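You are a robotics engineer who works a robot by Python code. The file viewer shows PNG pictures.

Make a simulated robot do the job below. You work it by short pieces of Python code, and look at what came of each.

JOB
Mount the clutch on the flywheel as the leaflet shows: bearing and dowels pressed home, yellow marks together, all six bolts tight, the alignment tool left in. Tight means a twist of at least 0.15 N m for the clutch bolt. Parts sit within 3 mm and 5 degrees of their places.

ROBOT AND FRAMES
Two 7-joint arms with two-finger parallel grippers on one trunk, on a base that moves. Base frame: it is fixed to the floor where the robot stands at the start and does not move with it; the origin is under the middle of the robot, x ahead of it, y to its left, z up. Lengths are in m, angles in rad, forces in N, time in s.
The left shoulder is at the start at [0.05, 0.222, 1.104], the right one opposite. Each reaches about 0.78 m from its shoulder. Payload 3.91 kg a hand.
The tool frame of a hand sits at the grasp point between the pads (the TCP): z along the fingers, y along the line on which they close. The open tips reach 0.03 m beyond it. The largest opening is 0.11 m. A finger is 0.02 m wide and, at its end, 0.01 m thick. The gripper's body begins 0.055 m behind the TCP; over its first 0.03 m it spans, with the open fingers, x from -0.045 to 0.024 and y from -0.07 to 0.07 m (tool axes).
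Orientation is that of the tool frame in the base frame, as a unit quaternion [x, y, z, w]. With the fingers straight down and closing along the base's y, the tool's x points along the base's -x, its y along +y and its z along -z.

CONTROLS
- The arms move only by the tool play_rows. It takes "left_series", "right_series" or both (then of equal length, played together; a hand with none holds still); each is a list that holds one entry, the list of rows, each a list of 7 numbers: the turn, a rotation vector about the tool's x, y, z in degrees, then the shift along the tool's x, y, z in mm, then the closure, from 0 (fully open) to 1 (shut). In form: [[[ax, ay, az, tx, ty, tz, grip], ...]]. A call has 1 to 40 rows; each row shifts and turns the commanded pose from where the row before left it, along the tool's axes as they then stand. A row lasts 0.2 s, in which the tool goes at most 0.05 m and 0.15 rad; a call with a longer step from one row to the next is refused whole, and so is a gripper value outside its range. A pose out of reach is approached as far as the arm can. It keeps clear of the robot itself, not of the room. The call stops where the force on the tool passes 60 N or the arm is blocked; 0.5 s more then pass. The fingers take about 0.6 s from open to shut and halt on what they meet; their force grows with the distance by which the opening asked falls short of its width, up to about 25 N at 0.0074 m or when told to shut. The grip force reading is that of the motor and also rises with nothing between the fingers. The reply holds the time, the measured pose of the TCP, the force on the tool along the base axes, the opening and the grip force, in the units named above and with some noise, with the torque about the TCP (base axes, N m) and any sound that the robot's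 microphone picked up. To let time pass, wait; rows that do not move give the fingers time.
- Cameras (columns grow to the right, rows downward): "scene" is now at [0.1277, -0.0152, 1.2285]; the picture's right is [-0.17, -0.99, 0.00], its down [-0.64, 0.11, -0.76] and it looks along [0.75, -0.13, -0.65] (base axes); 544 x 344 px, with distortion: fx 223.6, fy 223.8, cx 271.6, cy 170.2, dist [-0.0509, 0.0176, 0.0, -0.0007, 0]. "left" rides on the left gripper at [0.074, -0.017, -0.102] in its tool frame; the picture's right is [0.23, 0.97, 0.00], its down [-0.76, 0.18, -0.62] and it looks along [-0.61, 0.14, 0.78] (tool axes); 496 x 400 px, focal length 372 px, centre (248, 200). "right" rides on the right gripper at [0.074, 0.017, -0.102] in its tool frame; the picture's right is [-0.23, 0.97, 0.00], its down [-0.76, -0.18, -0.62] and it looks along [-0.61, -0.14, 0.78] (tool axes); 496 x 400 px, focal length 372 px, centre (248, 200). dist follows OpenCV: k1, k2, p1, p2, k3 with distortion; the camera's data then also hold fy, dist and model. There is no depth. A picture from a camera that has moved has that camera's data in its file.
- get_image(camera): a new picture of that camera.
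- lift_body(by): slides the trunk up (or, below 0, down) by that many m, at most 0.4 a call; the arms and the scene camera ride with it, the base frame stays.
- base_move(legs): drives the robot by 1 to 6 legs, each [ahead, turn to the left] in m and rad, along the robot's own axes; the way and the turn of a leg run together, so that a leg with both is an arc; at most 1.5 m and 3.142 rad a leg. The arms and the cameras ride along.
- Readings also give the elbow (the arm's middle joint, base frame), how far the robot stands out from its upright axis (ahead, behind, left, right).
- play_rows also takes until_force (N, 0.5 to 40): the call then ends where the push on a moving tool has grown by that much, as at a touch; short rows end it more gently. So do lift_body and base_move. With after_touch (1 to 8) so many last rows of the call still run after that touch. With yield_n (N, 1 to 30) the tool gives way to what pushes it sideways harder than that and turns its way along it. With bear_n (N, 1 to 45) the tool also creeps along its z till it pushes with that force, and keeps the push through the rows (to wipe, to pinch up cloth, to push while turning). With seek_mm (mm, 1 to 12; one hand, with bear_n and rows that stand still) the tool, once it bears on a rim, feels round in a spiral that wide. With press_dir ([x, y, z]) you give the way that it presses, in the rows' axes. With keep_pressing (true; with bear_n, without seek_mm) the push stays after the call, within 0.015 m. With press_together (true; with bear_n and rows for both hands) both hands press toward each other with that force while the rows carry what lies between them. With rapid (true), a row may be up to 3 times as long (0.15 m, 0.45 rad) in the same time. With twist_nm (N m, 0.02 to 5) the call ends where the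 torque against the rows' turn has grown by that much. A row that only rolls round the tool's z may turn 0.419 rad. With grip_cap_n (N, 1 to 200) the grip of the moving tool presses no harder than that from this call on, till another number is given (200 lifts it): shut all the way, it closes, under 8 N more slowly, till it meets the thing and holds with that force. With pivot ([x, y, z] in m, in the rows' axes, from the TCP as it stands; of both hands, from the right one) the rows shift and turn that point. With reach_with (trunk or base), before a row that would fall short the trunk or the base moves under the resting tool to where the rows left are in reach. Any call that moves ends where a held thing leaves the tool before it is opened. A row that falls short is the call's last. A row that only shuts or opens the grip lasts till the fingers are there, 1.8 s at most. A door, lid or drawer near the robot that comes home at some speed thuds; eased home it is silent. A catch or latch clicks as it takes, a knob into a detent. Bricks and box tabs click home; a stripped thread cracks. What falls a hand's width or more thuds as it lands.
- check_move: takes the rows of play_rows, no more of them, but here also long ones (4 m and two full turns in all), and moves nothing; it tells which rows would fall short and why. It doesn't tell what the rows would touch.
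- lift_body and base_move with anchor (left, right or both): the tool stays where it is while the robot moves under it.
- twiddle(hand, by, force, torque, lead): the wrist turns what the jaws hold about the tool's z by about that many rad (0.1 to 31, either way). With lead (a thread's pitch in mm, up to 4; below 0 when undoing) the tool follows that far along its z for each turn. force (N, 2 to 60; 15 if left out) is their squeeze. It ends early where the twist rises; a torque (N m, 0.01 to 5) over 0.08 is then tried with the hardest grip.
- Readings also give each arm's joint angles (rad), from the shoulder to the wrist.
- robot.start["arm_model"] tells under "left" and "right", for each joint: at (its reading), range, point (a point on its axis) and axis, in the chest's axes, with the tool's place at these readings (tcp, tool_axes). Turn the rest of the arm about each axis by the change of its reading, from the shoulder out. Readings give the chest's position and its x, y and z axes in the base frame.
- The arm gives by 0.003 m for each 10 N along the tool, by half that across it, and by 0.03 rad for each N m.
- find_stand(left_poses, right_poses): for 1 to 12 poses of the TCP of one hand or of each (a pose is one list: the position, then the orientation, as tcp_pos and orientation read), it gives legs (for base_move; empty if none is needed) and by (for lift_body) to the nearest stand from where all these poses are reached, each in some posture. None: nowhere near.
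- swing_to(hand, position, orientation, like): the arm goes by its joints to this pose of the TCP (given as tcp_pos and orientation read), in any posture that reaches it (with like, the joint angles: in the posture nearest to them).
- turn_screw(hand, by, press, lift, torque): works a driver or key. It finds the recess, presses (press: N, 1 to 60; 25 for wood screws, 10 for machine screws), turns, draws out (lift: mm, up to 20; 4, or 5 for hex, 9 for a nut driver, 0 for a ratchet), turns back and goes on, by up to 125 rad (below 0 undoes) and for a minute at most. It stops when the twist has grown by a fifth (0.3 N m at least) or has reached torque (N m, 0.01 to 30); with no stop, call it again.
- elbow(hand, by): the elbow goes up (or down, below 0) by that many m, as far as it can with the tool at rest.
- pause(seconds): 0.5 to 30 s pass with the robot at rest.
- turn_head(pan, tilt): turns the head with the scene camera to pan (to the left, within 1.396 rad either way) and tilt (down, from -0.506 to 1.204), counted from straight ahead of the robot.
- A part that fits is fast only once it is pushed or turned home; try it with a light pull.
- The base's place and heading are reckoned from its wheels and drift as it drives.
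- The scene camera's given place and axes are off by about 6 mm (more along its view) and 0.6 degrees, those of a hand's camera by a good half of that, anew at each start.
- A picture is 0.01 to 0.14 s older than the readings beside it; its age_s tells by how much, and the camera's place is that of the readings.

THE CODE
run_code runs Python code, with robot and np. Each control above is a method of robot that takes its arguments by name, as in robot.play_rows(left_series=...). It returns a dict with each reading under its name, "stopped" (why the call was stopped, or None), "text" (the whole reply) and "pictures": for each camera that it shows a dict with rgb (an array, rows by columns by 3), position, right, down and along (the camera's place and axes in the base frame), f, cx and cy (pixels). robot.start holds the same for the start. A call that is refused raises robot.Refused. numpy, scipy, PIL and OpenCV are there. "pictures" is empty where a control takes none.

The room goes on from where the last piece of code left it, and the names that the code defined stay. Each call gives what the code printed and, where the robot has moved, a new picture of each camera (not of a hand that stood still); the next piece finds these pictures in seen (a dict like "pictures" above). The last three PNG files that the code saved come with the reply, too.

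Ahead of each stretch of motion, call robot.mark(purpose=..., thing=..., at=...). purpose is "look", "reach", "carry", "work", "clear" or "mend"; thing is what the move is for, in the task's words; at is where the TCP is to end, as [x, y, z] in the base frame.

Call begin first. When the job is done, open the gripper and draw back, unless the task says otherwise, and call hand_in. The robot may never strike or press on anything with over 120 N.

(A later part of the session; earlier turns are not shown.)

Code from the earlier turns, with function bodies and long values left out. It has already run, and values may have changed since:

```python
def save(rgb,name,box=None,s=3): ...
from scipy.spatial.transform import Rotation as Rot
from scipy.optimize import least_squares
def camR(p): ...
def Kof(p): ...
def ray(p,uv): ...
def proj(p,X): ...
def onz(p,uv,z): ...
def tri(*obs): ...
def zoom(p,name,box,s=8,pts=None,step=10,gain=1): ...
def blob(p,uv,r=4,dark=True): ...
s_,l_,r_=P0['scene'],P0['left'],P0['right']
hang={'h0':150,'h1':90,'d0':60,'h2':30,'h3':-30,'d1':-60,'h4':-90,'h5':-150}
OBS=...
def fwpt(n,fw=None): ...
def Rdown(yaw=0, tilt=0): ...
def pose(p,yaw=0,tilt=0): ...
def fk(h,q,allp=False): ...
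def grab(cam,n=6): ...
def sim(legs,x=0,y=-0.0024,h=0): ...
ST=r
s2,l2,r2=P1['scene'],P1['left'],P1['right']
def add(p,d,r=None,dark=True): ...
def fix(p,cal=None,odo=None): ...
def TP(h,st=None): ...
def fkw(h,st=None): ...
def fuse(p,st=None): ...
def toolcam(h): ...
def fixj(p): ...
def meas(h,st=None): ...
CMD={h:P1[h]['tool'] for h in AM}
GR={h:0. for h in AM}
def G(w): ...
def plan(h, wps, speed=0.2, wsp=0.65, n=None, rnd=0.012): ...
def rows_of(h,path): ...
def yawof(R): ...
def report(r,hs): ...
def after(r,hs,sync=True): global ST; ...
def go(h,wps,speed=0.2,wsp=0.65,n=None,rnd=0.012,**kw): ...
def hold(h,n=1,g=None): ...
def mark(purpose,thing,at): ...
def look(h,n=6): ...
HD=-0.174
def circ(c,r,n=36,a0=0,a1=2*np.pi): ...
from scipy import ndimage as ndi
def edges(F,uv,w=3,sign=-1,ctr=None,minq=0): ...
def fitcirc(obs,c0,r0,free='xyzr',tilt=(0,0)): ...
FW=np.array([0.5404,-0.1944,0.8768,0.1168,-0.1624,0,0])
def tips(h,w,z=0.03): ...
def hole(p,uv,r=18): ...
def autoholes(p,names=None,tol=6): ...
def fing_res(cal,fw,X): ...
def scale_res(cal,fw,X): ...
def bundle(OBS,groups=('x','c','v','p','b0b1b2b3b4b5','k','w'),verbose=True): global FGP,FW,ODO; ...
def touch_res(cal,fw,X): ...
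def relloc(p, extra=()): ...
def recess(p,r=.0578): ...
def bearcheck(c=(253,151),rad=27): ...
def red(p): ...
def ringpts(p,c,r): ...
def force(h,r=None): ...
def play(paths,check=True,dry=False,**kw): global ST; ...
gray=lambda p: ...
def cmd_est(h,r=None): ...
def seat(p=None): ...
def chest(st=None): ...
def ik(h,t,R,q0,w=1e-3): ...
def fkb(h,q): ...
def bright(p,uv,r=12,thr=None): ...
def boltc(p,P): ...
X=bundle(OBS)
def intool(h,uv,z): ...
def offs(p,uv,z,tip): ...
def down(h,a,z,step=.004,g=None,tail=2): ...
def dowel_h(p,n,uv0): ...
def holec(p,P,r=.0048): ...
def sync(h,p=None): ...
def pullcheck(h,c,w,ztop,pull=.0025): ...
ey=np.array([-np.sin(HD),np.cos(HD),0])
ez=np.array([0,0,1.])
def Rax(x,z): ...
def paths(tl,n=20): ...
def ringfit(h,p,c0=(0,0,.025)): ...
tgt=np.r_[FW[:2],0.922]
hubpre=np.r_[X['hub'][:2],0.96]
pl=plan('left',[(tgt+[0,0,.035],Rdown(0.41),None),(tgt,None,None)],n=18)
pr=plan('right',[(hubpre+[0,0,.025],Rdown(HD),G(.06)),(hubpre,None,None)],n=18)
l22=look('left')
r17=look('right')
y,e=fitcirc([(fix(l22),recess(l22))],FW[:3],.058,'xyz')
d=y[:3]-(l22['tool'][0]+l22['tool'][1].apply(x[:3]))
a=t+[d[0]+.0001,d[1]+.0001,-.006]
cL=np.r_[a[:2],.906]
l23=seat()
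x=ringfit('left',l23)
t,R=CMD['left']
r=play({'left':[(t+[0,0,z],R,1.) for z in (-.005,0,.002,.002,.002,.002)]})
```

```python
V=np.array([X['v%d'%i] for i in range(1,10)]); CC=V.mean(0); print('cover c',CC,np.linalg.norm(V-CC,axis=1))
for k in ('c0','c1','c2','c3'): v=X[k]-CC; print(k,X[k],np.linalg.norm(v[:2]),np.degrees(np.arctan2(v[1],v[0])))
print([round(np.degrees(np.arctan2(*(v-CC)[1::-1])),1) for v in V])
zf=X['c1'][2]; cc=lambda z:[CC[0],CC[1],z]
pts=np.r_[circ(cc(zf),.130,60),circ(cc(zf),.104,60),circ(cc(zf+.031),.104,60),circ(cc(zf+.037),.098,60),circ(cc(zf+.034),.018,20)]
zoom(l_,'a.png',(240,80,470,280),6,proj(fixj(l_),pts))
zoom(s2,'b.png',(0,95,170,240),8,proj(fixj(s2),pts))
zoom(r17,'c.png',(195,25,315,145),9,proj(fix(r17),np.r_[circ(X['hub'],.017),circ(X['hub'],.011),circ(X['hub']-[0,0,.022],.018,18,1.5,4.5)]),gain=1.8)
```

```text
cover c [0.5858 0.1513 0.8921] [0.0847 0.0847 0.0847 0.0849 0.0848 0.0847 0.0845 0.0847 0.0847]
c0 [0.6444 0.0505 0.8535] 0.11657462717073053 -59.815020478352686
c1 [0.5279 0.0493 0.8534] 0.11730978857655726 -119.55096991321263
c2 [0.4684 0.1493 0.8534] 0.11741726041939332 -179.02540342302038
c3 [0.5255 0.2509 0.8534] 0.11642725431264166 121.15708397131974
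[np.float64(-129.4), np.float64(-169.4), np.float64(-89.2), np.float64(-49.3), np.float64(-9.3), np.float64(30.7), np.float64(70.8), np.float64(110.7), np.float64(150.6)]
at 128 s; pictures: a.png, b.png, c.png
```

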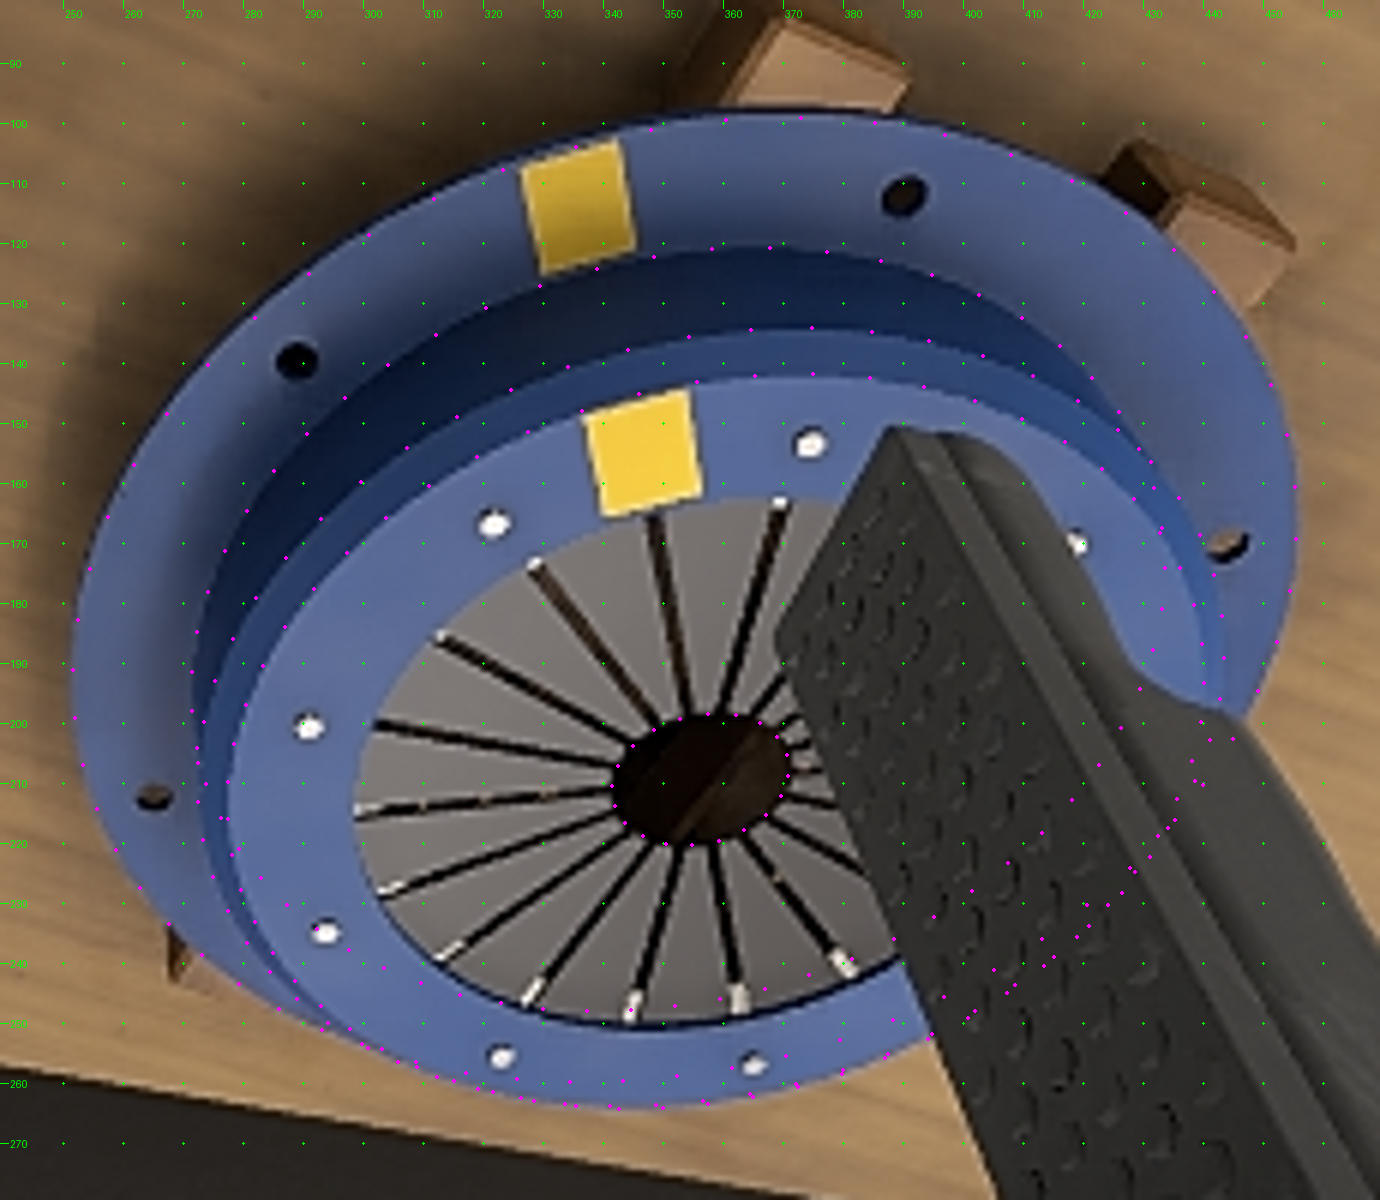

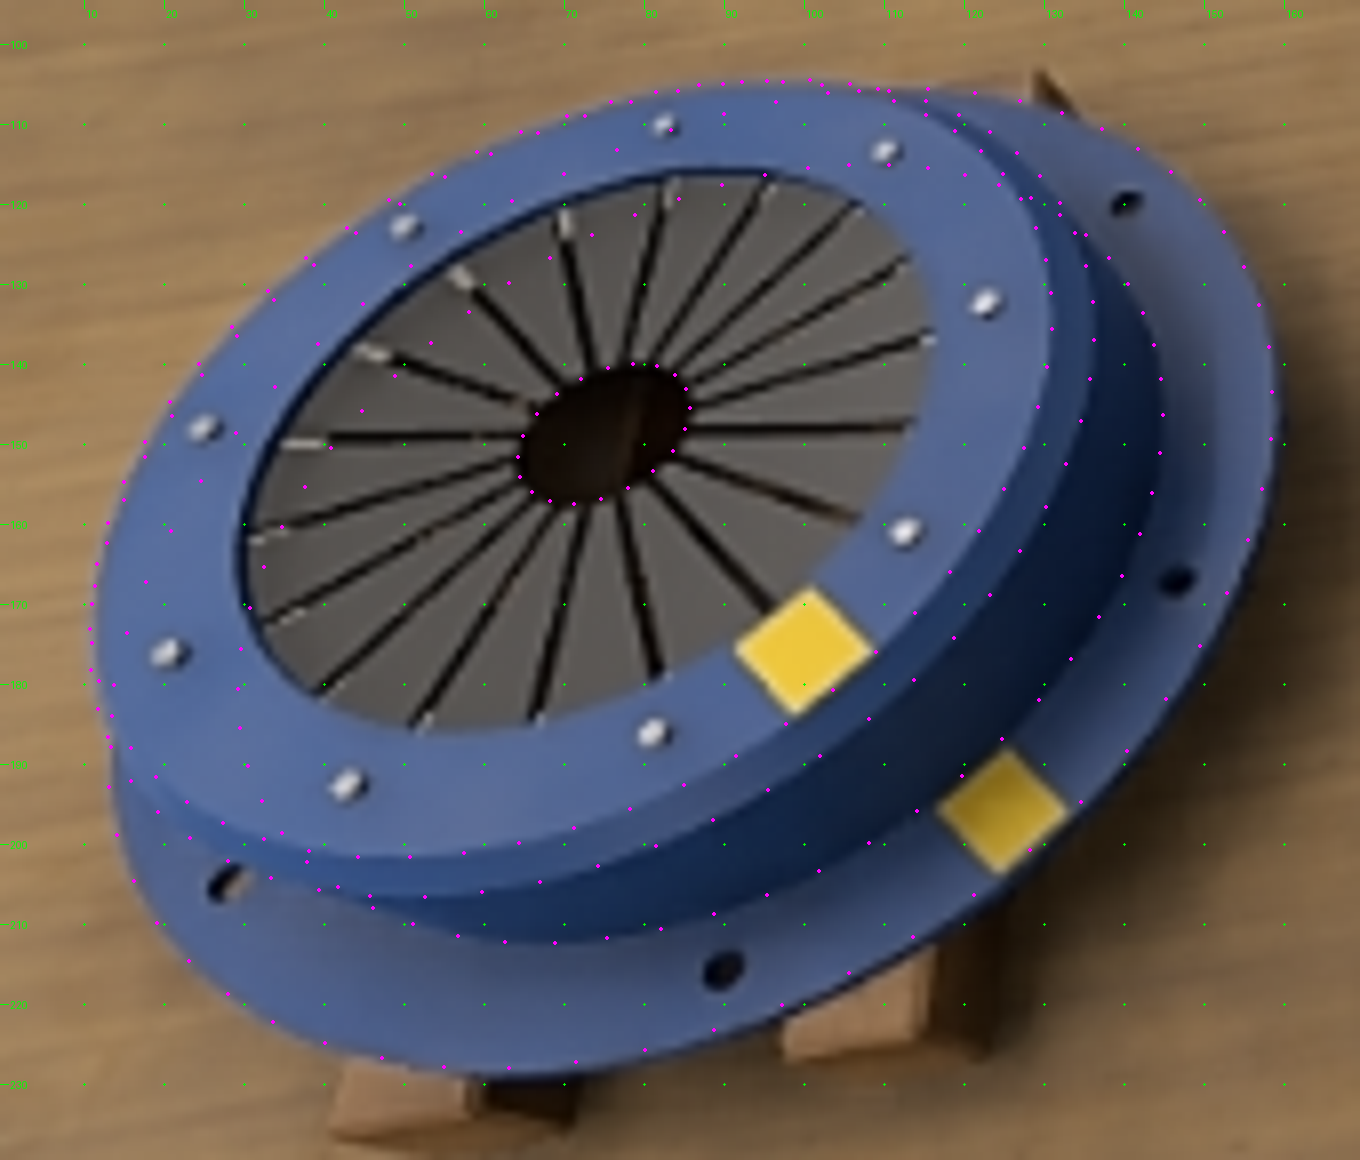

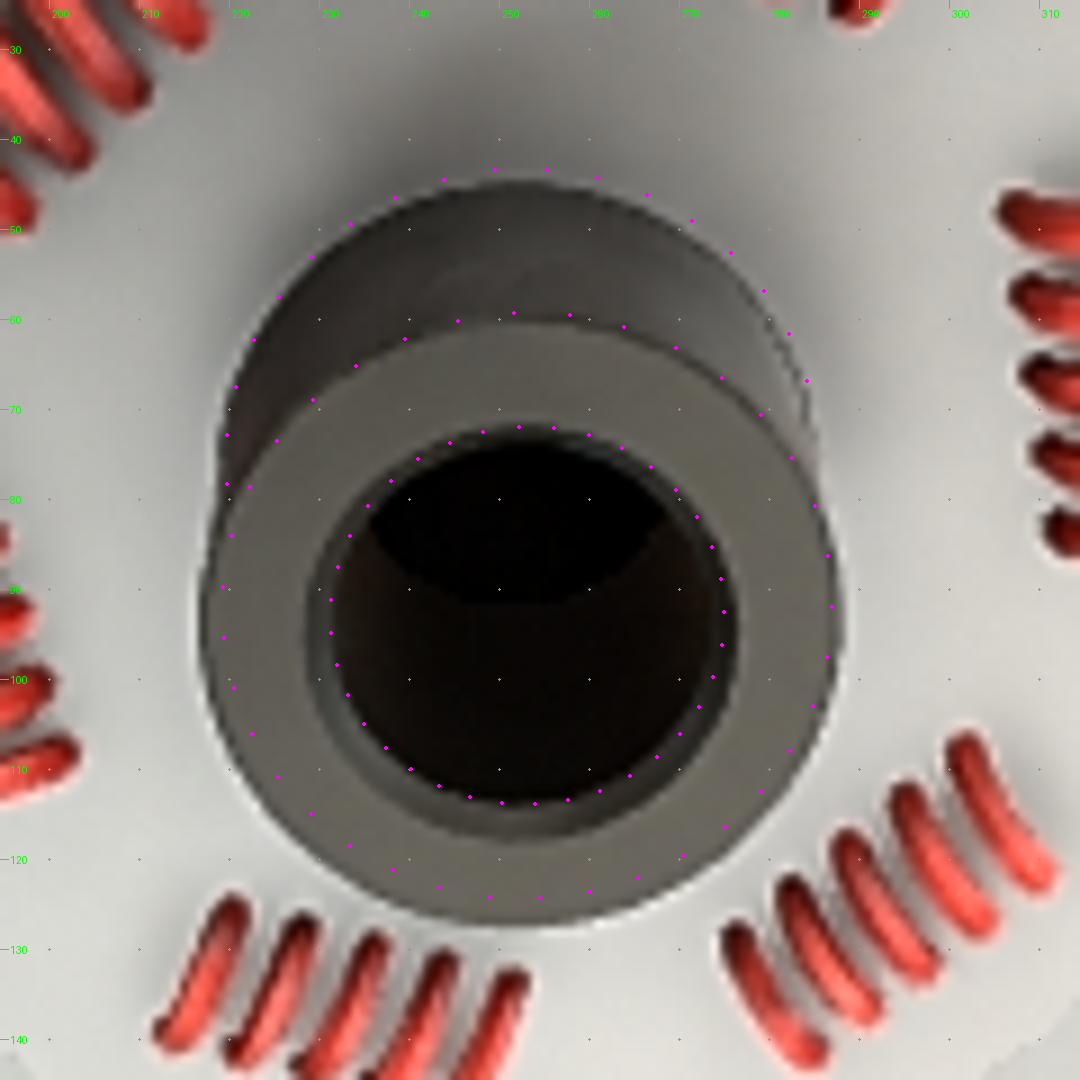

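```python
Hb,e=tri((fix(r17),(252.5,94.8)),(fixj(r2),(176,88.3)),(fixj(s_),(431,171.5))); print(Hb,e)
for uv in [(319,66),(294,124),(234,137),(186,95),(202,26)]:
    v=onz(fix(r17),uv,.86)-Hb; print(round(np.degrees(np.arctan2(v[1],v[0])-FW[4]),1),end=' ')
for uv in [(400,42),(381,114),(279,189),(218,188),(120,109),(104,34)]:
    v=onz(fix(r17),uv,.857)-Hb; print('riv',round(np.degrees(np.arctan2(v[1],v[0])-FW[4]),1),round(np.linalg.norm(v[:2]),4),end=' ')
print()
TILT=np.radians(30)
def coverpose(c,phi,zfl,gap=0.,up=0.):
    o=np.array([np.cos(phi),np.sin(phi),0]); x=-o*np.cos(TILT)+ez*np.sin(TILT); z=-o*np.sin(TILT)-ez*np.cos(TILT)
    corner=np.array([c[0],c[1],zfl+0.017+up])+o*(np.sqrt(.104**2-.0555**2)+gap)
    return corner-0.01*x-0.0305*z, Rax(x,z)
PH0=FW[4]+np.radians(110); PH1=FW[4]+np.radians(70)
t,R=CMD['left']; sb,Rs=coverpose(CC,PH0,zf,.015,.05)
mark('clear','bearing',sb)
r=play({'left':[(t-[0,0,.002],R,G(.042)),(t-[0,0,.001],R,G(.044))]})
r=go('left',[(t+[0,0,.07],None,G(.06)),(sb+[0,-.04,.06],Rs,0.),(sb,None,None)])
d=offs(r17,(252.5,94.8),Hb[2],[0,0,.015])
t,R=CMD['right']; tgt=np.r_[(t+d)[:2],0.896]
mark('reach','clutch disc',tgt)
r=go('right',[(tgt+[0,0,.03],None,G(.05)),(tgt,None,G(.046))],speed=.09,rnd=.003)
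r18=look('right'); l25=look('left')
zoom(r18,'c.png',(190,90,320,220),8,proj(fix(toolcam('right')),np.r_[circ([0,0,.015],.018),circ([0,0,.015],.012)]),gain=1.8)
```

```text
[ 0.4383 -0.4721  0.881 ] [0.3, 0.3, 0.1]
87.2 28.9 -30.2 -89.6 -150.4 riv 89.7 0.0796 riv 60.0 0.08 riv 0.1 0.0804 riv -30.0 0.0803 riv -89.8 0.0794 riv -120.0 0.0797 
t 128.2 stopped: None ["left joints allow a turn about the tool's z of: [1.92, -3.316]"] chest z 1.106
  left pos [ 0.5379 -0.1938  0.9098] cmd [ 0.5377 -0.194   0.9097] yaw 0.405 z [-0.0023  0.0016 -1.    ] 
    F [0.6, 0.6, 0.2] T [-0.03, -0.03, -0.01] w 0.0441 gf 0.1 q [1.967, -0.019, -2.009, 1.627, -1.157, 1.14, -1.1] fk-tcp [-0.0018 -0.0004 -0.0008]
t 131.9 stopped: None ["left joints allow a turn about the tool's z of: [1.92, -4.014]"] chest z 1.1064
  left pos [0.5647 0.2749 0.9416] cmd [0.5623 0.276  0.9419] yaw 1.757 z [ 0.0904 -0.4888 -0.8677] 
    F [-0.6, -0.3, 0.2] T [0.01, -0.01, -0.01] w 0.1079 gf 0.1 q [2.318, 1.878, -2.147, 1.963, -1.253, 1.525, -1.037] fk-tcp [ 0.0008  0.0003 -0.0001]
hole [ 0.4386 -0.4723  0.881 ] offset [-0.      0.0014 -0.0645]
t 133.3 stopped: None ["right joints allow a turn about the tool's z of: [5.411, -0.524]"] chest z 1.1064
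  right pos [ 0.4383 -0.4709  0.8954] cmd [ 0.438  -0.4703  0.896 ] yaw -0.176 z [-0.0009  0.005  -1.    ] 
    F [-0.2, -0.6, -0.2] T [-0.02, 0.01, 0.01] w 0.0465 gf 0.1 q [1.246, 1.513, -1.316, 2.192, -1.62, 1.524, -2.461] fk-tcp [-0.0003  0.0002 -0.0004]
at 133 s; pictures: scene, right, left, c.png
```

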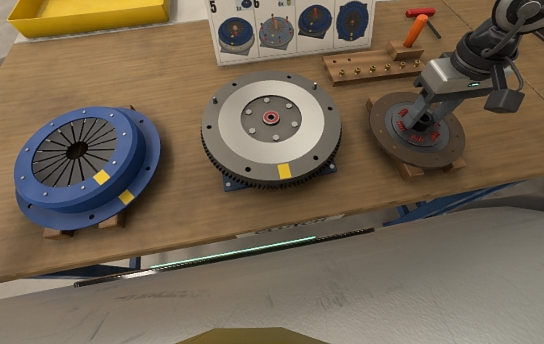

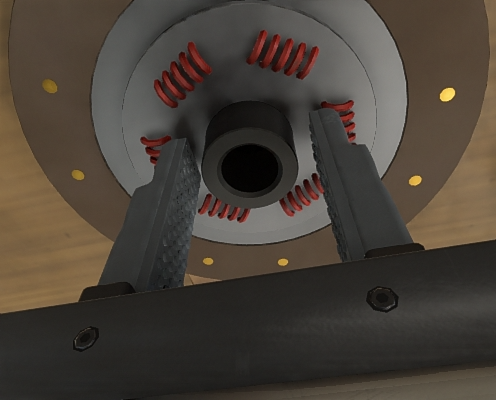

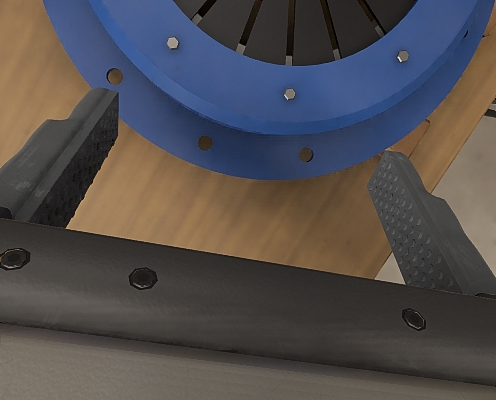

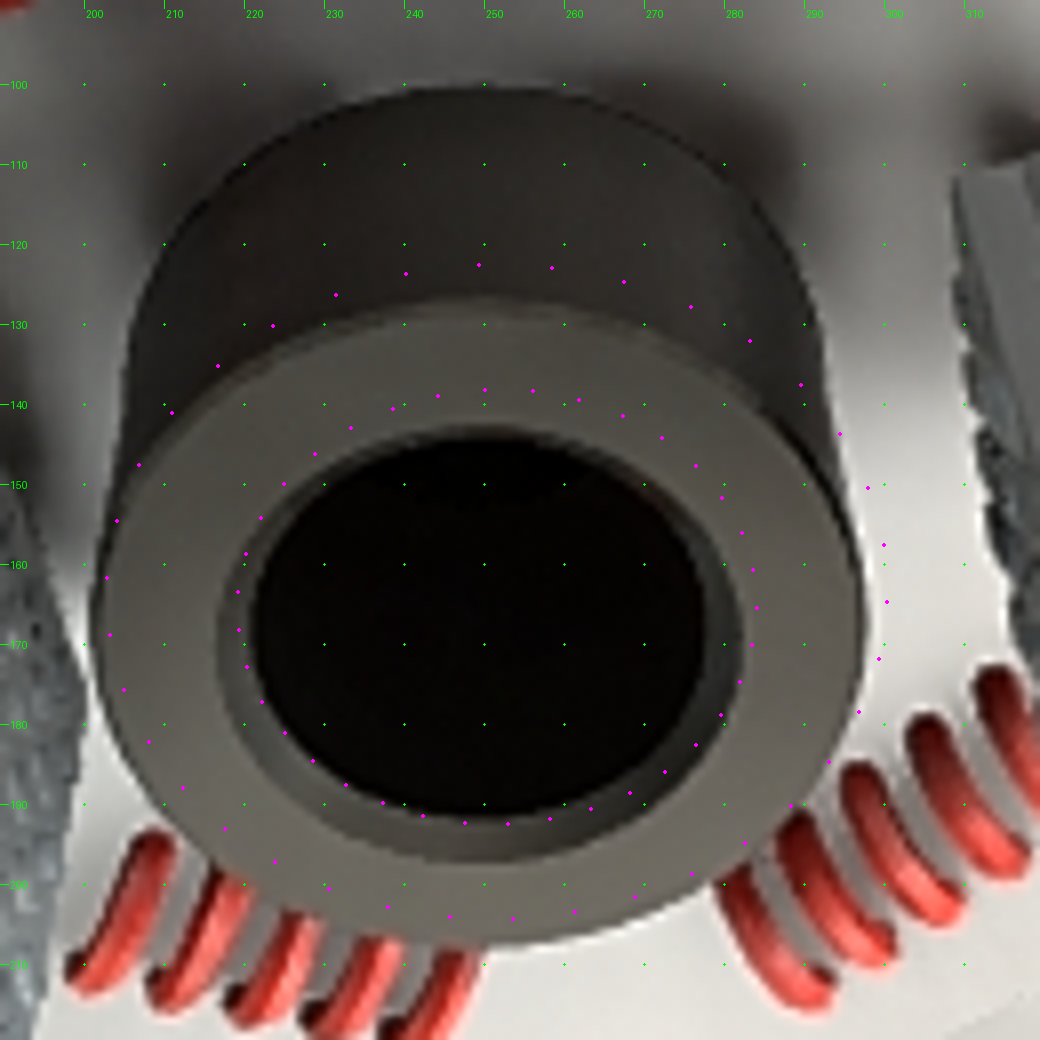

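```python
def hubfit(p,c0=(0,0,.0145),tool=True):
    q=fix(toolcam('right')) if tool else fix(p); c0=np.array(c0,float)
    for w in (7,2.5):
        E=edges(np.log(gray(p)+15),proj(q,circ(c0,.0108,60)),w,+1); x,e=fitcirc([(q,E)],c0,.0108,'xyr'); c0=x[:3]
    return x,e
print(hubfit(r18,(-.001,-.001,.016)))
t,R=CMD['right']; tgt=t+R.apply([-.0013,-.0012,0])
r=play({'right':[(tgt,R,G(.043))]+[(tgt,R,1.)]*3},grip_cap_n=200)
print(hubfit(look('right'),(0,0,.016)))
mark('carry','clutch disc',np.r_[FW[:2],.926])
r=go('right',[(tgt+[0,0,.02],None,None)],speed=.05)
r19=look('right'); print(hubfit(r19,(0,0,.016)))
```

```text
(array([-0.0015, -0.0012,  0.016 ,  0.0107,  0.    ,  0.    ]), 0.114)
t 134.6 stopped: None ['left_mean force: [-0.47, -0.28, -0.25]', 'right_mean force: [0.16, 0.19, 0.1]', "right joints allow a turn about the tool's z of: [5.411, -0.524]"] chest z 1.1064
  right pos [ 0.44   -0.4717  0.8958] cmd [ 0.4391 -0.4717  0.896 ] yaw -0.176 z [-0.0021  0.0057 -1.    ] 
    F [-0.4, 0.4, 0.8] T [0.0, 0.04, 0.03] w 0.0348 gf 24.9 q [1.246, 1.508, -1.314, 2.182, -1.62, 1.527, -2.468] fk-tcp [ 0.0001 -0.0014 -0.0008]
(array([ 0.0011, -0.    ,  0.016 ,  0.0107,  0.    ,  0.    ]), 0.184)
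t 135.7 stopped: None ["right joints allow a turn about the tool's z of: [5.411, -0.524]"] chest z 1.1063
  right pos [ 0.4404 -0.4737  0.9167] cmd [ 0.4404 -0.4737  0.9204] yaw -0.176 z [-0.0014  0.0061 -1.    ] 
    F [-0.1, -0.4, -7.4] T [0.02, -0.04, 0.02] w 0.0348 gf 25.1 q [1.281, 1.513, -1.271, 2.185, -1.573, 1.587, -2.47] fk-tcp [-0.0006  0.0005 -0.0008]
(array([ 0.0013, -0.    ,  0.016 ,  0.0107,  0.    ,  0.    ]), 0.231)
at 136 s; pictures: scene, right
```

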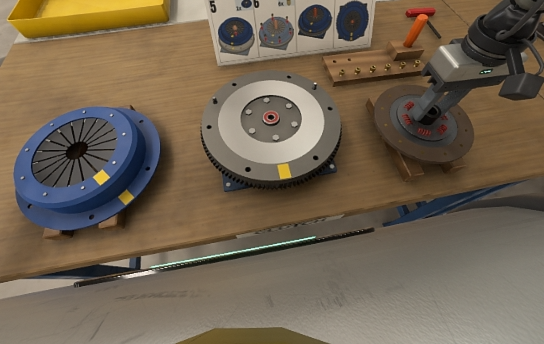

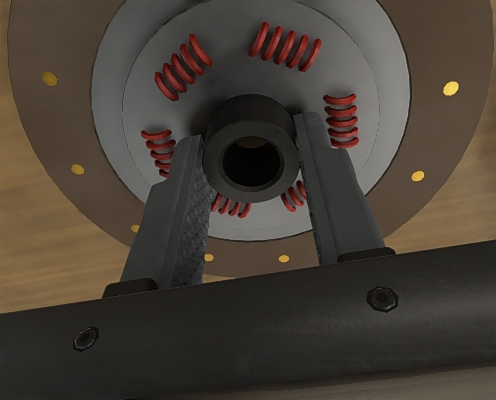

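```python
def play(paths,check=True,dry=False,**kw):
    global ST
    a={h+'_series':[rows_of(h,p)] for h,p in paths.items()}
    if check:
        c=robot.check_move(**a)['text']
        if dry or not c.startswith('every row is in reach'):
            print('CHECK',len(list(paths.values())[0]),c)
            if dry: return
            raise RuntimeError('reach')
    r=robot.play_rows(**a,**kw); ST=r
    for h,p in paths.items():
        GR[h]=p[-1][2]
        if r['stopped'] and "row's line" in r['stopped'] and 'after_touch' not in kw:
            e=cmd_est(h,r); P=[CMD[h][0]]+[x[0] for x in p]; best=None
            for i in range(len(p)):
                d=P[i+1]-P[i]; s=np.clip((e-P[i])@d/(d@d+1e-12),0,1); x=P[i]+s*d
                if best is None or np.linalg.norm(x-e)<best[0]: best=(np.linalg.norm(x-e),x,p[i][1])
            CMD[h]=best[1:]
        elif r['stopped'] or any(k in kw for k in('bear_n','yield_n')): CMD[h]=(cmd_est(h,r),meas(h,r)[1])
        else:
            e=meas(h,r)[0]-p[-1][0]; CMD[h]=(p[-1][0]+(e if np.linalg.norm(e)>.0035 and np.linalg.norm(force(h,r))<2.2 else 0),p[-1][1])
    report(r,list(paths)); return r
CMD['right']=(np.array([0.4391,-0.4717,0.916]),R); t=CMD['right'][0]
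tgt=np.r_[FW[:2]+[.0012,0],0.938]
r=go('right',[(t+[0,0,.055],None,None),(tgt+[0,0,.033],None,None),(tgt,None,None)],speed=.14)
r20=look('right'); s7=grab('scene'); print(hubfit(r20,(0,0,.016)))
zoom(r20,'a.png',(0,0,496,300),3,proj(fix(r20),np.r_[circ(FW[:3],.13,90),[X[k] for k in hang],[X[k]+[0,0,.014] for k in ('d0','d1')]]))
```

```text
t 139.2 stopped: None ["right joints allow a turn about the tool's z of: [4.712, -1.222]"] chest z 1.106
  right pos [ 0.542  -0.1963  0.9386] cmd [ 0.5411 -0.1948  0.938 ] yaw -0.176 z [-0.0024  0.0063 -1.    ] 
    F [0.7, -0.5, -8.3] T [0.03, -0.02, 0.03] w 0.0348 gf 24.9 q [1.499, 0.492, -1.414, 1.941, -1.581, 1.703, -1.696] fk-tcp [-0.0003  0.0001 -0.    ]
(array([ 0.0011, -0.0001,  0.016 ,  0.0107,  0.    ,  0.    ]), 0.197)
at 139 s; pictures: scene, right, a.png
```

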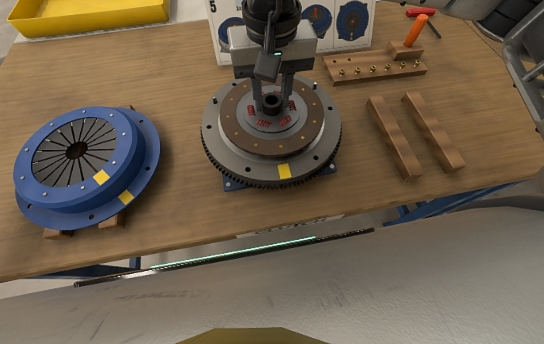

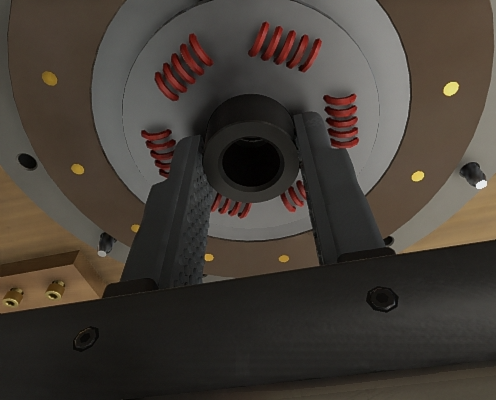

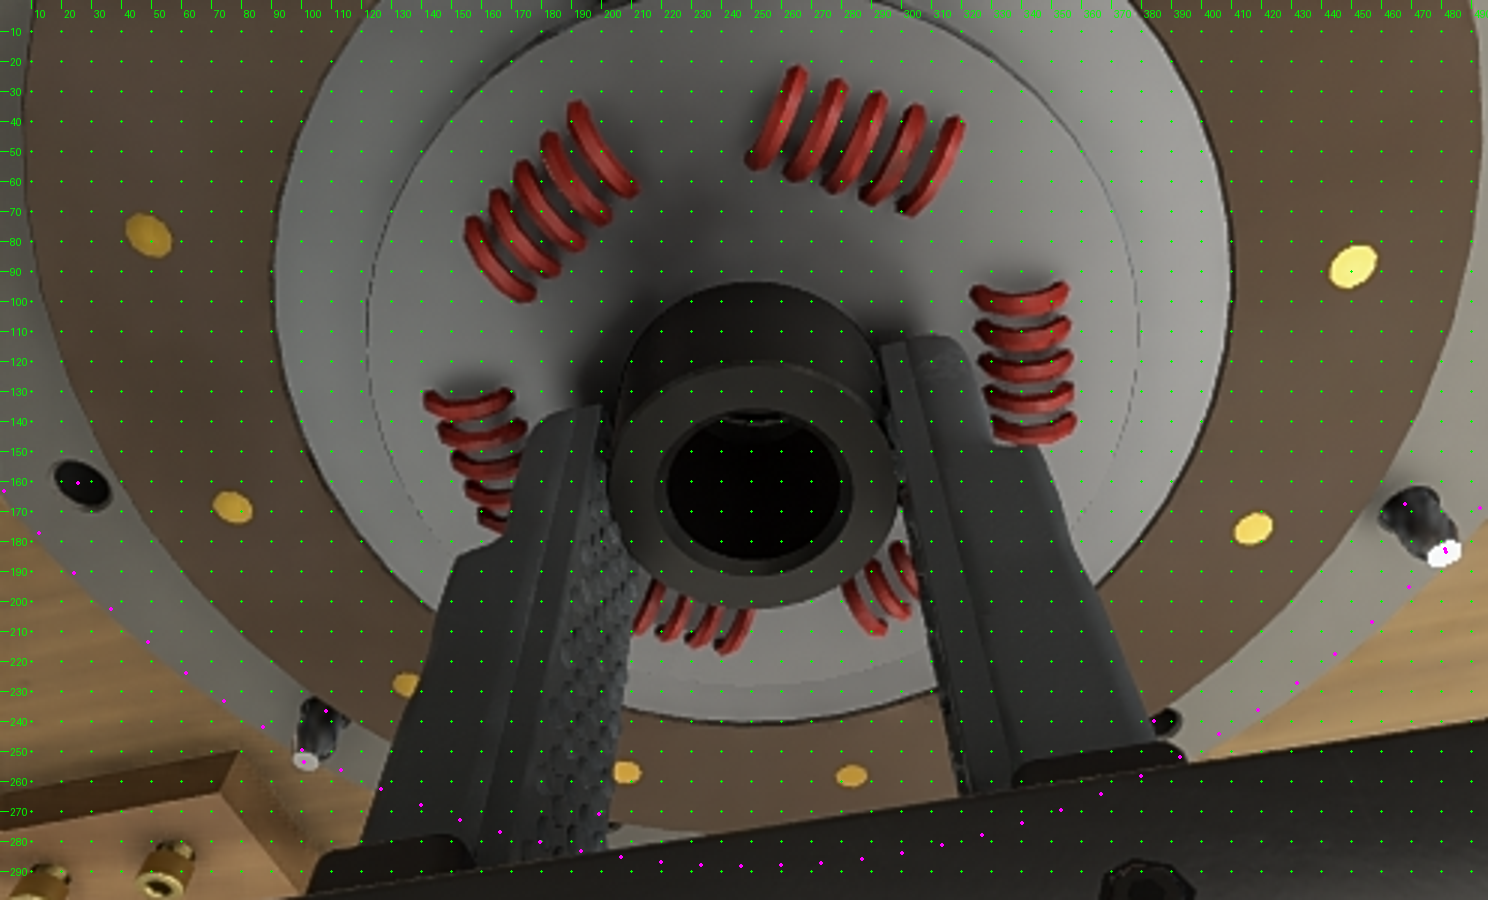

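```python
def goldc(p,uv,r=11):
    a=np.asarray(p['rgb'],float); F=a[...,0]-a[...,2]; u,v=int(uv[0]),int(uv[1]); w=F[v-r:v+r+1,u-r:u+r+1]; W=np.clip((w-np.median(w))/(w.max()-np.median(w))*2-.5,0,1); c=ndi.center_of_mass(W); return np.array([c[1]+u-r,c[0]+v-r])
def discfit(q,uvs,angs,c0):
    def f(v):
        P=np.c_[.08*np.cos(angs),.08*np.sin(angs),0*angs]; return (proj(q,v[:3]+Rot.from_rotvec(v[3:]).apply(P))-uvs).ravel()
    s=least_squares(f,np.r_[c0,0,0,0],x_scale=.001); return s.x,np.abs(s.fun).max()
q=relloc(r20,[(X['h4'],hole(r20,(27,160))),(X['d0']+[0,0,.014],bright(r20,(481,184),9)),(X['d1']+[0,0,.014],(101.5,253))])
uvs=np.array([goldc(r20,u) for u in [(450,88),(417,176),(283,258),(77,168),(49,78)]]); angs=np.radians([90,60,0,-90,-120])+FW[4]
dx,e=discfit(q,uvs,angs,np.r_[FW[:2],.9]); print(dx,e,FW[:3])
hb=onz(q,proj(fix(toolcam('right')),[.0011,-.0001,.016]),r20['tool'][0][2]-.016); print(hb)
d=np.r_[FW[:2]-(dx[:2]+hb[:2])/2,0]; print(d)
a=CMD['right'][0]+d-[0,0,.003]
r=play({'right':down('right',a,.917,.003)},until_force=8)
r21=look('right')
```

```text
shift [-0.0006  0.0001  0.0005 -0.001   0.0002  0.0003] cost 11.4
[ 0.5399 -0.1958  0.8994  0.0026  0.0003 -0.0027] 0.06502703844682856 [ 0.5399 -0.1948  0.8788]
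[ 0.5405 -0.1962  0.9226]
[-0.0003  0.0012  0.    ]
t 141.1 stopped: stopped in row 7 (right hand): the force on the tool changed by as much as was asked; the commanded pose now lies on the row's line, as far along as the tool got ["right joints allow a turn about the tool's z of: [4.712, -1.222]", "stopped in row 7 (right hand): the force on the tool changed by as much as was asked; the commanded pose now lies on the row's line, as far along as the tool got"] chest z 1.106
  right pos [ 0.5419 -0.1946  0.9277] cmd [ 0.5407 -0.1937  0.9305] yaw -0.176 z [-0.0035  0.0028 -1.    ] 
    F [-0.2, 0.4, -5.5] T [-0.06, 0.0, -0.02] w 0.0348 gf 25.2 q [1.48, 0.489, -1.431, 1.941, -1.607, 1.688, -1.696] fk-tcp [-0.0001 -0.001  -0.0005]
at 141 s; pictures: scene, right
```

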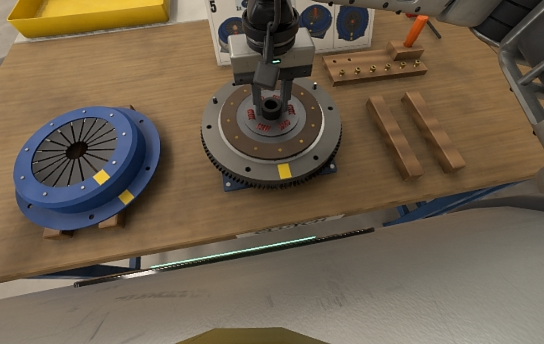

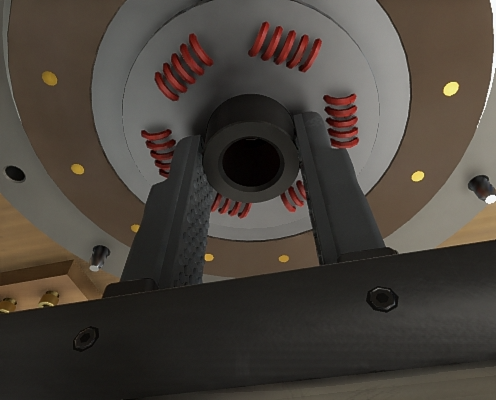

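```python
Tb,e=tri((fixj(r2),(170.7,268.7)),(fixj(s2),(408,43))); print(Tb,e)
o,dd=ray(fixj(s2),(423,15)); s=(Tb[:2]-o[:2])@dd[:2]/(dd[:2]@dd[:2]); Tt=o+s*dd; print(Tt)
t,R=CMD['right']; t=np.r_[t[:2],.9272]; CMD['right']=(t,R)
mark('clear','clutch disc',t+[0,0,.05])
r=play({'right':[(t-[0,0,.0015],R,1.),(t-[0,0,.0015],R,G(.048)),(t,R,G(.048)),(t+[0,0,.012],R,G(.048)),(t+[0,0,.035],R,G(.048)),(t+[0,0,.05],R,G(.048))]})
r22=sync('right')
tgt=np.r_[Tb[:2],Tt[2]+.055]
mark('reach','alignment tool',tgt)
r=go('right',[(tgt+[-.03,.1,.02],None,None),(tgt+[0,0,.012],Rdown(0.1),G(.045)),(tgt,None,None)])
r23=look('right'); s8=grab('scene')
save(r22['rgb'],'a.png',(0,0,496,300),3)
```

```text
[ 0.6575 -0.6091  0.8619] [0.2, 0.2]
[ 0.6584 -0.6084  0.9283]
t 142.8 stopped: None ["right joints allow a turn about the tool's z of: [4.712, -1.222]"] chest z 1.106
  right pos [ 0.5425 -0.1957  0.9776] cmd [ 0.5407 -0.1937  0.9772] yaw -0.176 z [-0.0019  0.0036 -1.    ] 
    F [-0.1, 0.0, -0.2] T [-0.01, -0.03, 0.02] w 0.0477 gf 0.1 q [1.566, 0.475, -1.356, 1.916, -1.499, 1.77, -1.691] fk-tcp [0.0003 0.0003 0.0006]
CHECK 13 right hand would fall short: row 11, 12, 13 (row 11: joint 7 at its end (1 is at the shoulder); short by 0.028 m and 0.087 rad; another posture of the arm reaches the last pose; with reach_with the robot looks for a place from which the rows are in reach)
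Traceback (most recent call last):
  File "code70", line 10, in <module>
    r=go('right',[(tgt+[-.03,.1,.02],None,None),(tgt+[0,0,.012],Rdown(0.1),G(.045)),(tgt,None,None)])
  File "code15", line 58, in go
    def go(h,wps,speed=0.2,wsp=0.65,n=None,rnd=0.012,**kw): return play({h:plan(h,wps,speed,wsp,n,rnd)},**kw)
                                                                   ~~~~^^^^^^^^^^^^^^^^^^^^^^^^^^^^^^^^^^^^^^
  File "code68", line 10, in play
    raise RuntimeError('reach')
RuntimeError: reach
at 143 s; pictures: scene, right
```

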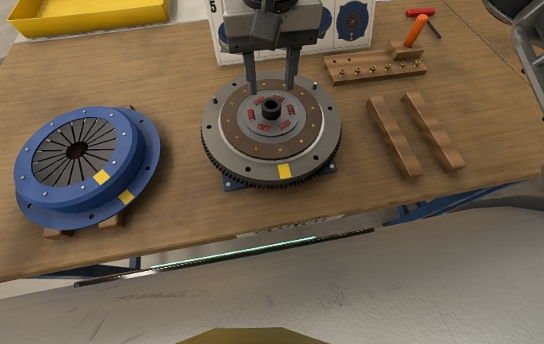

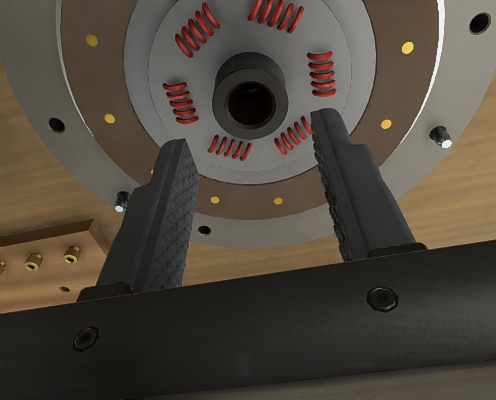

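```python
autoholes(r22); q=relloc(r22)
uvs=np.array([goldc(r22,u,9) for u in [(407,48),(386,124),(278,201),(214,200),(110,119),(92,41)]]); angs=np.radians([90,60,0,-30,-90,-120])+FW[4]
dx,e=discfit(q,uvs,angs,np.r_[FW[:2],.9]); print('disc',dx,e,FW[:3])
r=go('right',[(tgt+[-.03,.1,.02],None,None),(tgt+[0,0,.012],Rdown(-.55),G(.045)),(tgt,None,None)][0:0]+[(tgt+[-.03,.1,.02],Rdown(-.5),G(.045)),(tgt+[0,0,.012],Rdown(-.55),None),(tgt,None,None)])
r23=look('right'); s8=grab('scene')
zoom(r23,'a.png',(190,40,320,170),8,proj(fix(r23),np.r_[circ(Tt,.01),circ(Tb,.012)]))
```

```text
h1 [479.3  23. ] [0.6 1.5]; d0 [437.9 133.6] [0.6 3.1]; h3 [204.2 229.6] [-0.2  1.1]; h4 [ 56.3 124.6] [-0.3  1.5]; 
shift [-0.0004  0.0003 -0.001  -0.001   0.0008  0.0009] cost 22.9
disc [ 0.54   -0.1955  0.8874  0.0009  0.0015  0.0018] 0.1157341735983266 [ 0.5399 -0.1948  0.8788]
t 145.8 stopped: None ["right joints allow a turn about the tool's z of: [5.76, -0.175]"] chest z 1.1059
  right pos [ 0.6563 -0.6093  0.9808] cmd [ 0.6575 -0.6091  0.9833] yaw -0.554 z [ 0.0002  0.0018 -1.    ] 
    F [-0.5, -0.2, -0.8] T [0.01, 0.01, 0.02] w 0.0445 gf 0.0 q [1.642, 0.759, -1.422, 0.7, -1.688, 1.738, -2.827] fk-tcp [ 0.0003  0.0005 -0.0004]
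at 146 s; pictures: scene, right, a.png
```

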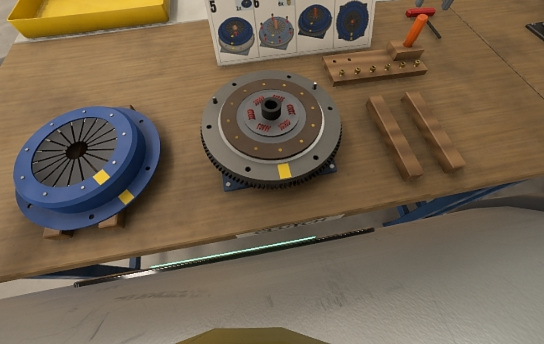

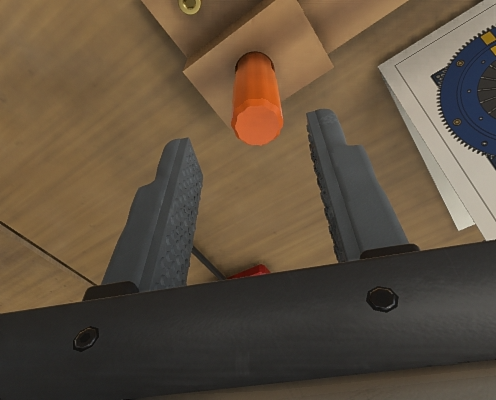

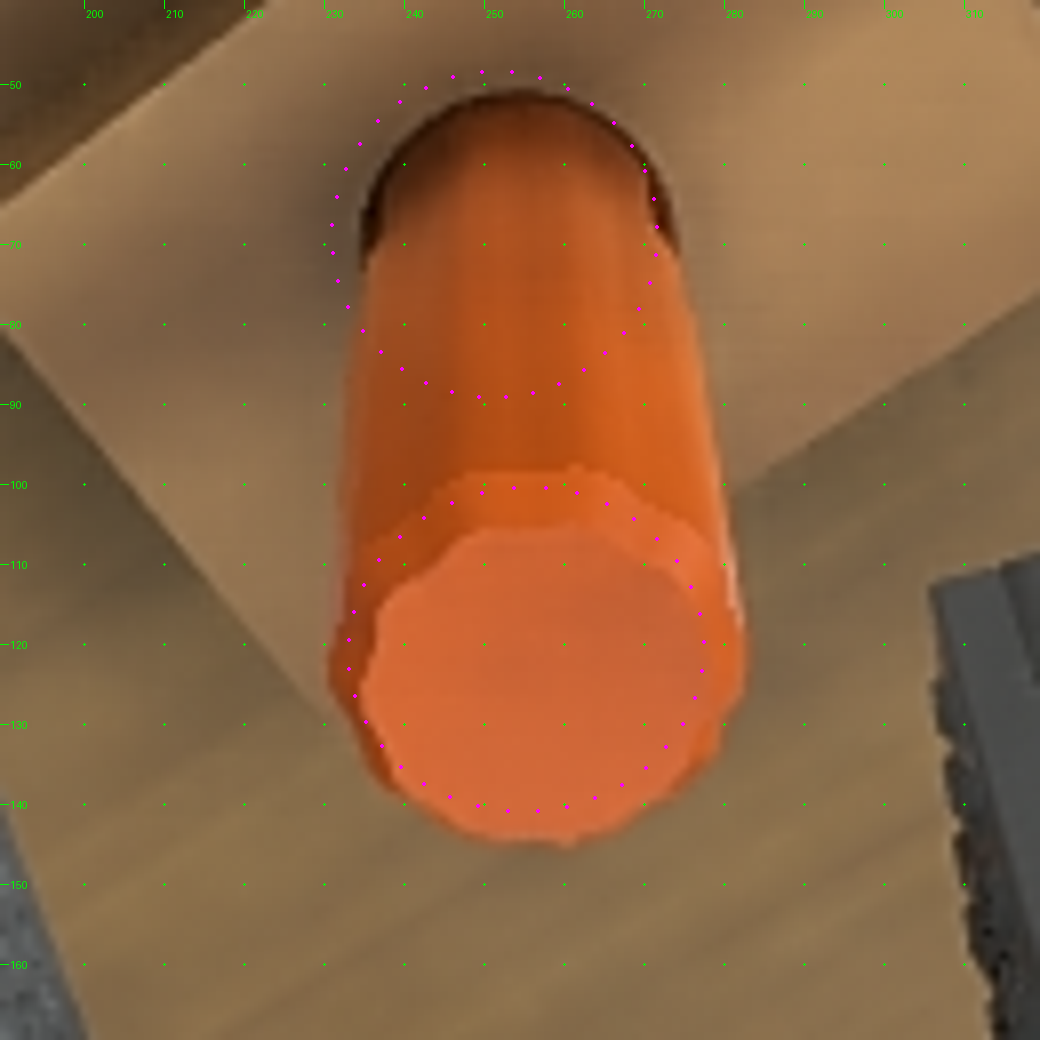

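```python
OBS[:]=[o for o in OBS if not(o[0] is r22 and o[1]=='d0')]
Tt,e=tri((fix(r23),(256.4,125)),(fixj(s2),(423,15))); print(Tt,e, onz(fix(r23),(254.2,70),Tb[2]))
d=offs(r23,(256.4,125),Tt[2],[0,0,.02]); sync('right',r23)
t,R=CMD['right']; tgt=np.r_[(t+d)[:2],0.932]
mark('reach','alignment tool',tgt)
r=go('right',[(tgt+[0,0,.03],None,G(.038)),(tgt,None,G(.034))],speed=.08,rnd=.003)
r24=look('right')
zoom(r24,'a.png',(190,70,320,240),6,proj(fix(toolcam('right')),np.r_[circ([0,0,.003],.0095),circ([0,0,.070],.0115)]))
```

```text
[ 0.6599 -0.6098  0.9275] [0.4, 0.4] [ 0.6589 -0.6081  0.8619]
hole [ 0.6603 -0.6096  0.9275] offset [ 0.0038 -0.0001 -0.0336]
t 147.0 stopped: None ["right joints allow a turn about the tool's z of: [5.76, -0.175]"] chest z 1.1059
  right pos [ 0.6607 -0.6086  0.9324] cmd [ 0.6603 -0.6096  0.932 ] yaw -0.553 z [-0.0004  0.0004 -1.    ] 
    F [-0.6, -0.4, -0.4] T [0.0, 0.04, 0.01] w 0.0344 gf 0.1 q [1.548, 0.759, -1.424, 0.705, -1.681, 1.644, -2.822] fk-tcp [-0.0001  0.0003 -0.0006]
at 147 s; pictures: scene, right, a.png
```

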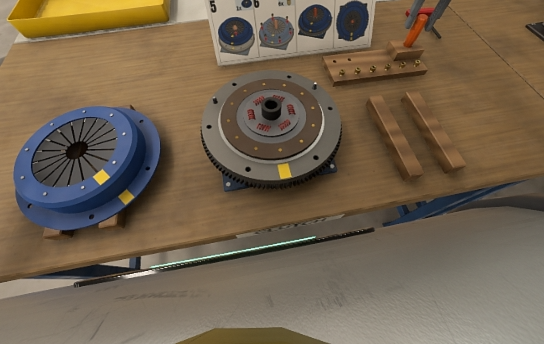

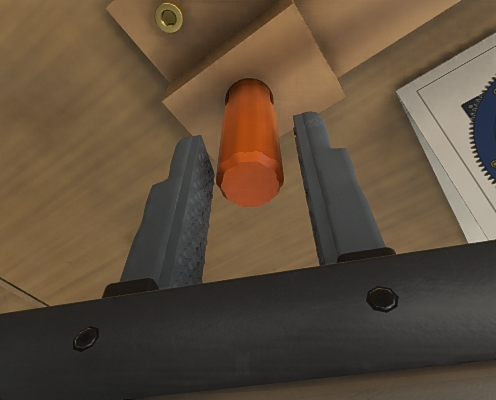

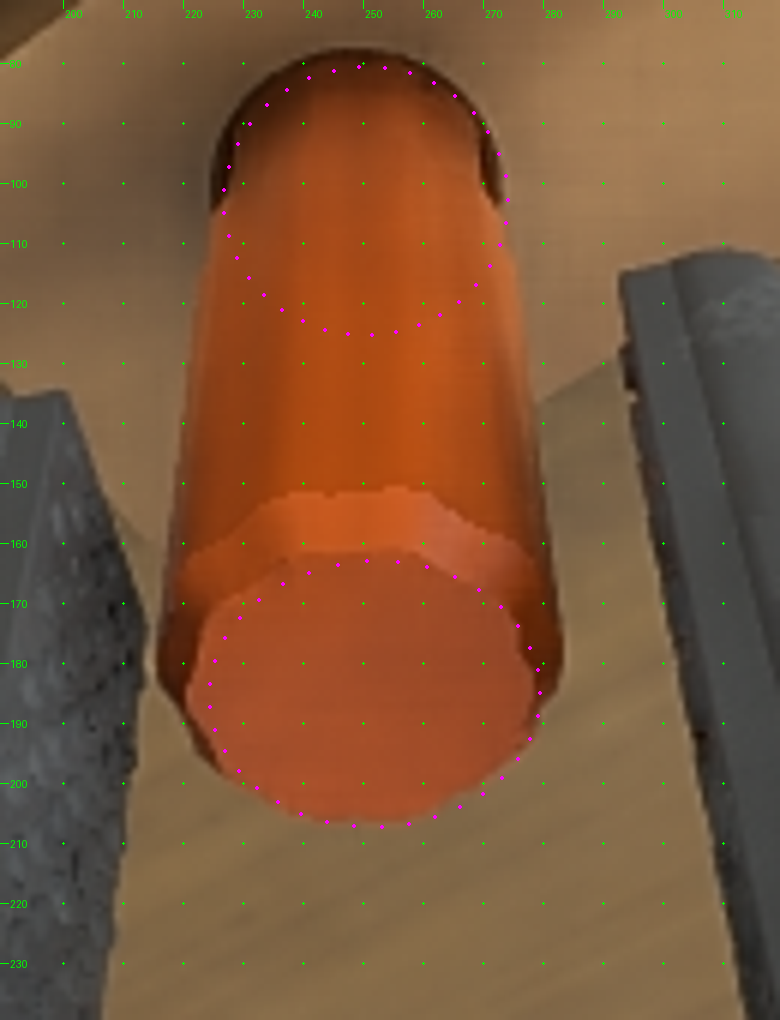

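```python
t,R=CMD['right']; tgt=t+R.apply([0,-.0007,0])
r=play({'right':[(tgt,R,G(.03))]+[(tgt,R,1.)]*3})
mark('carry','alignment tool',np.r_[FW[:2],1.04])
r=go('right',[(tgt+[0,0,.058],None,None)],speed=.07)
r25=look('right'); s9=grab('scene')
zoom(r25,'a.png',(190,40,320,220),6,proj(fix(toolcam('right')),np.r_[circ([0,0,.0045],.0095),[[0,0,z] for z in np.arange(.07,.125,.01)]]))
t,R=r25['tool']
zoom(s9,'b.png',(385,0,455,60),14,proj(fix(s9),[t+R.apply([0,0,z]) for z in np.arange(.07,.125,.01)]))
```

```text
t 148.4 stopped: None ['left_mean force: [0.15, 0.17, -0.44]', 'right_mean force: [0.49, -0.4, -0.2]', "right joints allow a turn about the tool's z of: [5.76, -0.175]"] chest z 1.1059
  right pos [ 0.6606 -0.6086  0.9325] cmd [ 0.66   -0.6102  0.932 ] yaw -0.553 z [-0.0004  0.0004 -1.    ] 
    F [-0.6, 0.1, 0.0] T [-0.01, 0.03, 0.01] w 0.0227 gf 24.5 q [1.548, 0.759, -1.424, 0.705, -1.681, 1.644, -2.822] fk-tcp [-0.0002  0.0002 -0.0007]
t 150.1 stopped: None ["right joints allow a turn about the tool's z of: [5.76, -0.175]"] chest z 1.1059
  right pos [ 0.6596 -0.6087  0.9895] cmd [ 0.66   -0.6102  0.99  ] yaw -0.553 z [ 0.0001  0.0005 -1.    ] 
    F [-0.1, -0.1, -0.6] T [-0.01, 0.0, 0.02] w 0.0227 gf 24.9 q [1.662, 0.733, -1.422, 0.654, -1.696, 1.752, -2.847] fk-tcp [-0.0001 -0.0012  0.0002]
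at 150 s; pictures: scene, right, a.png, b.png
```

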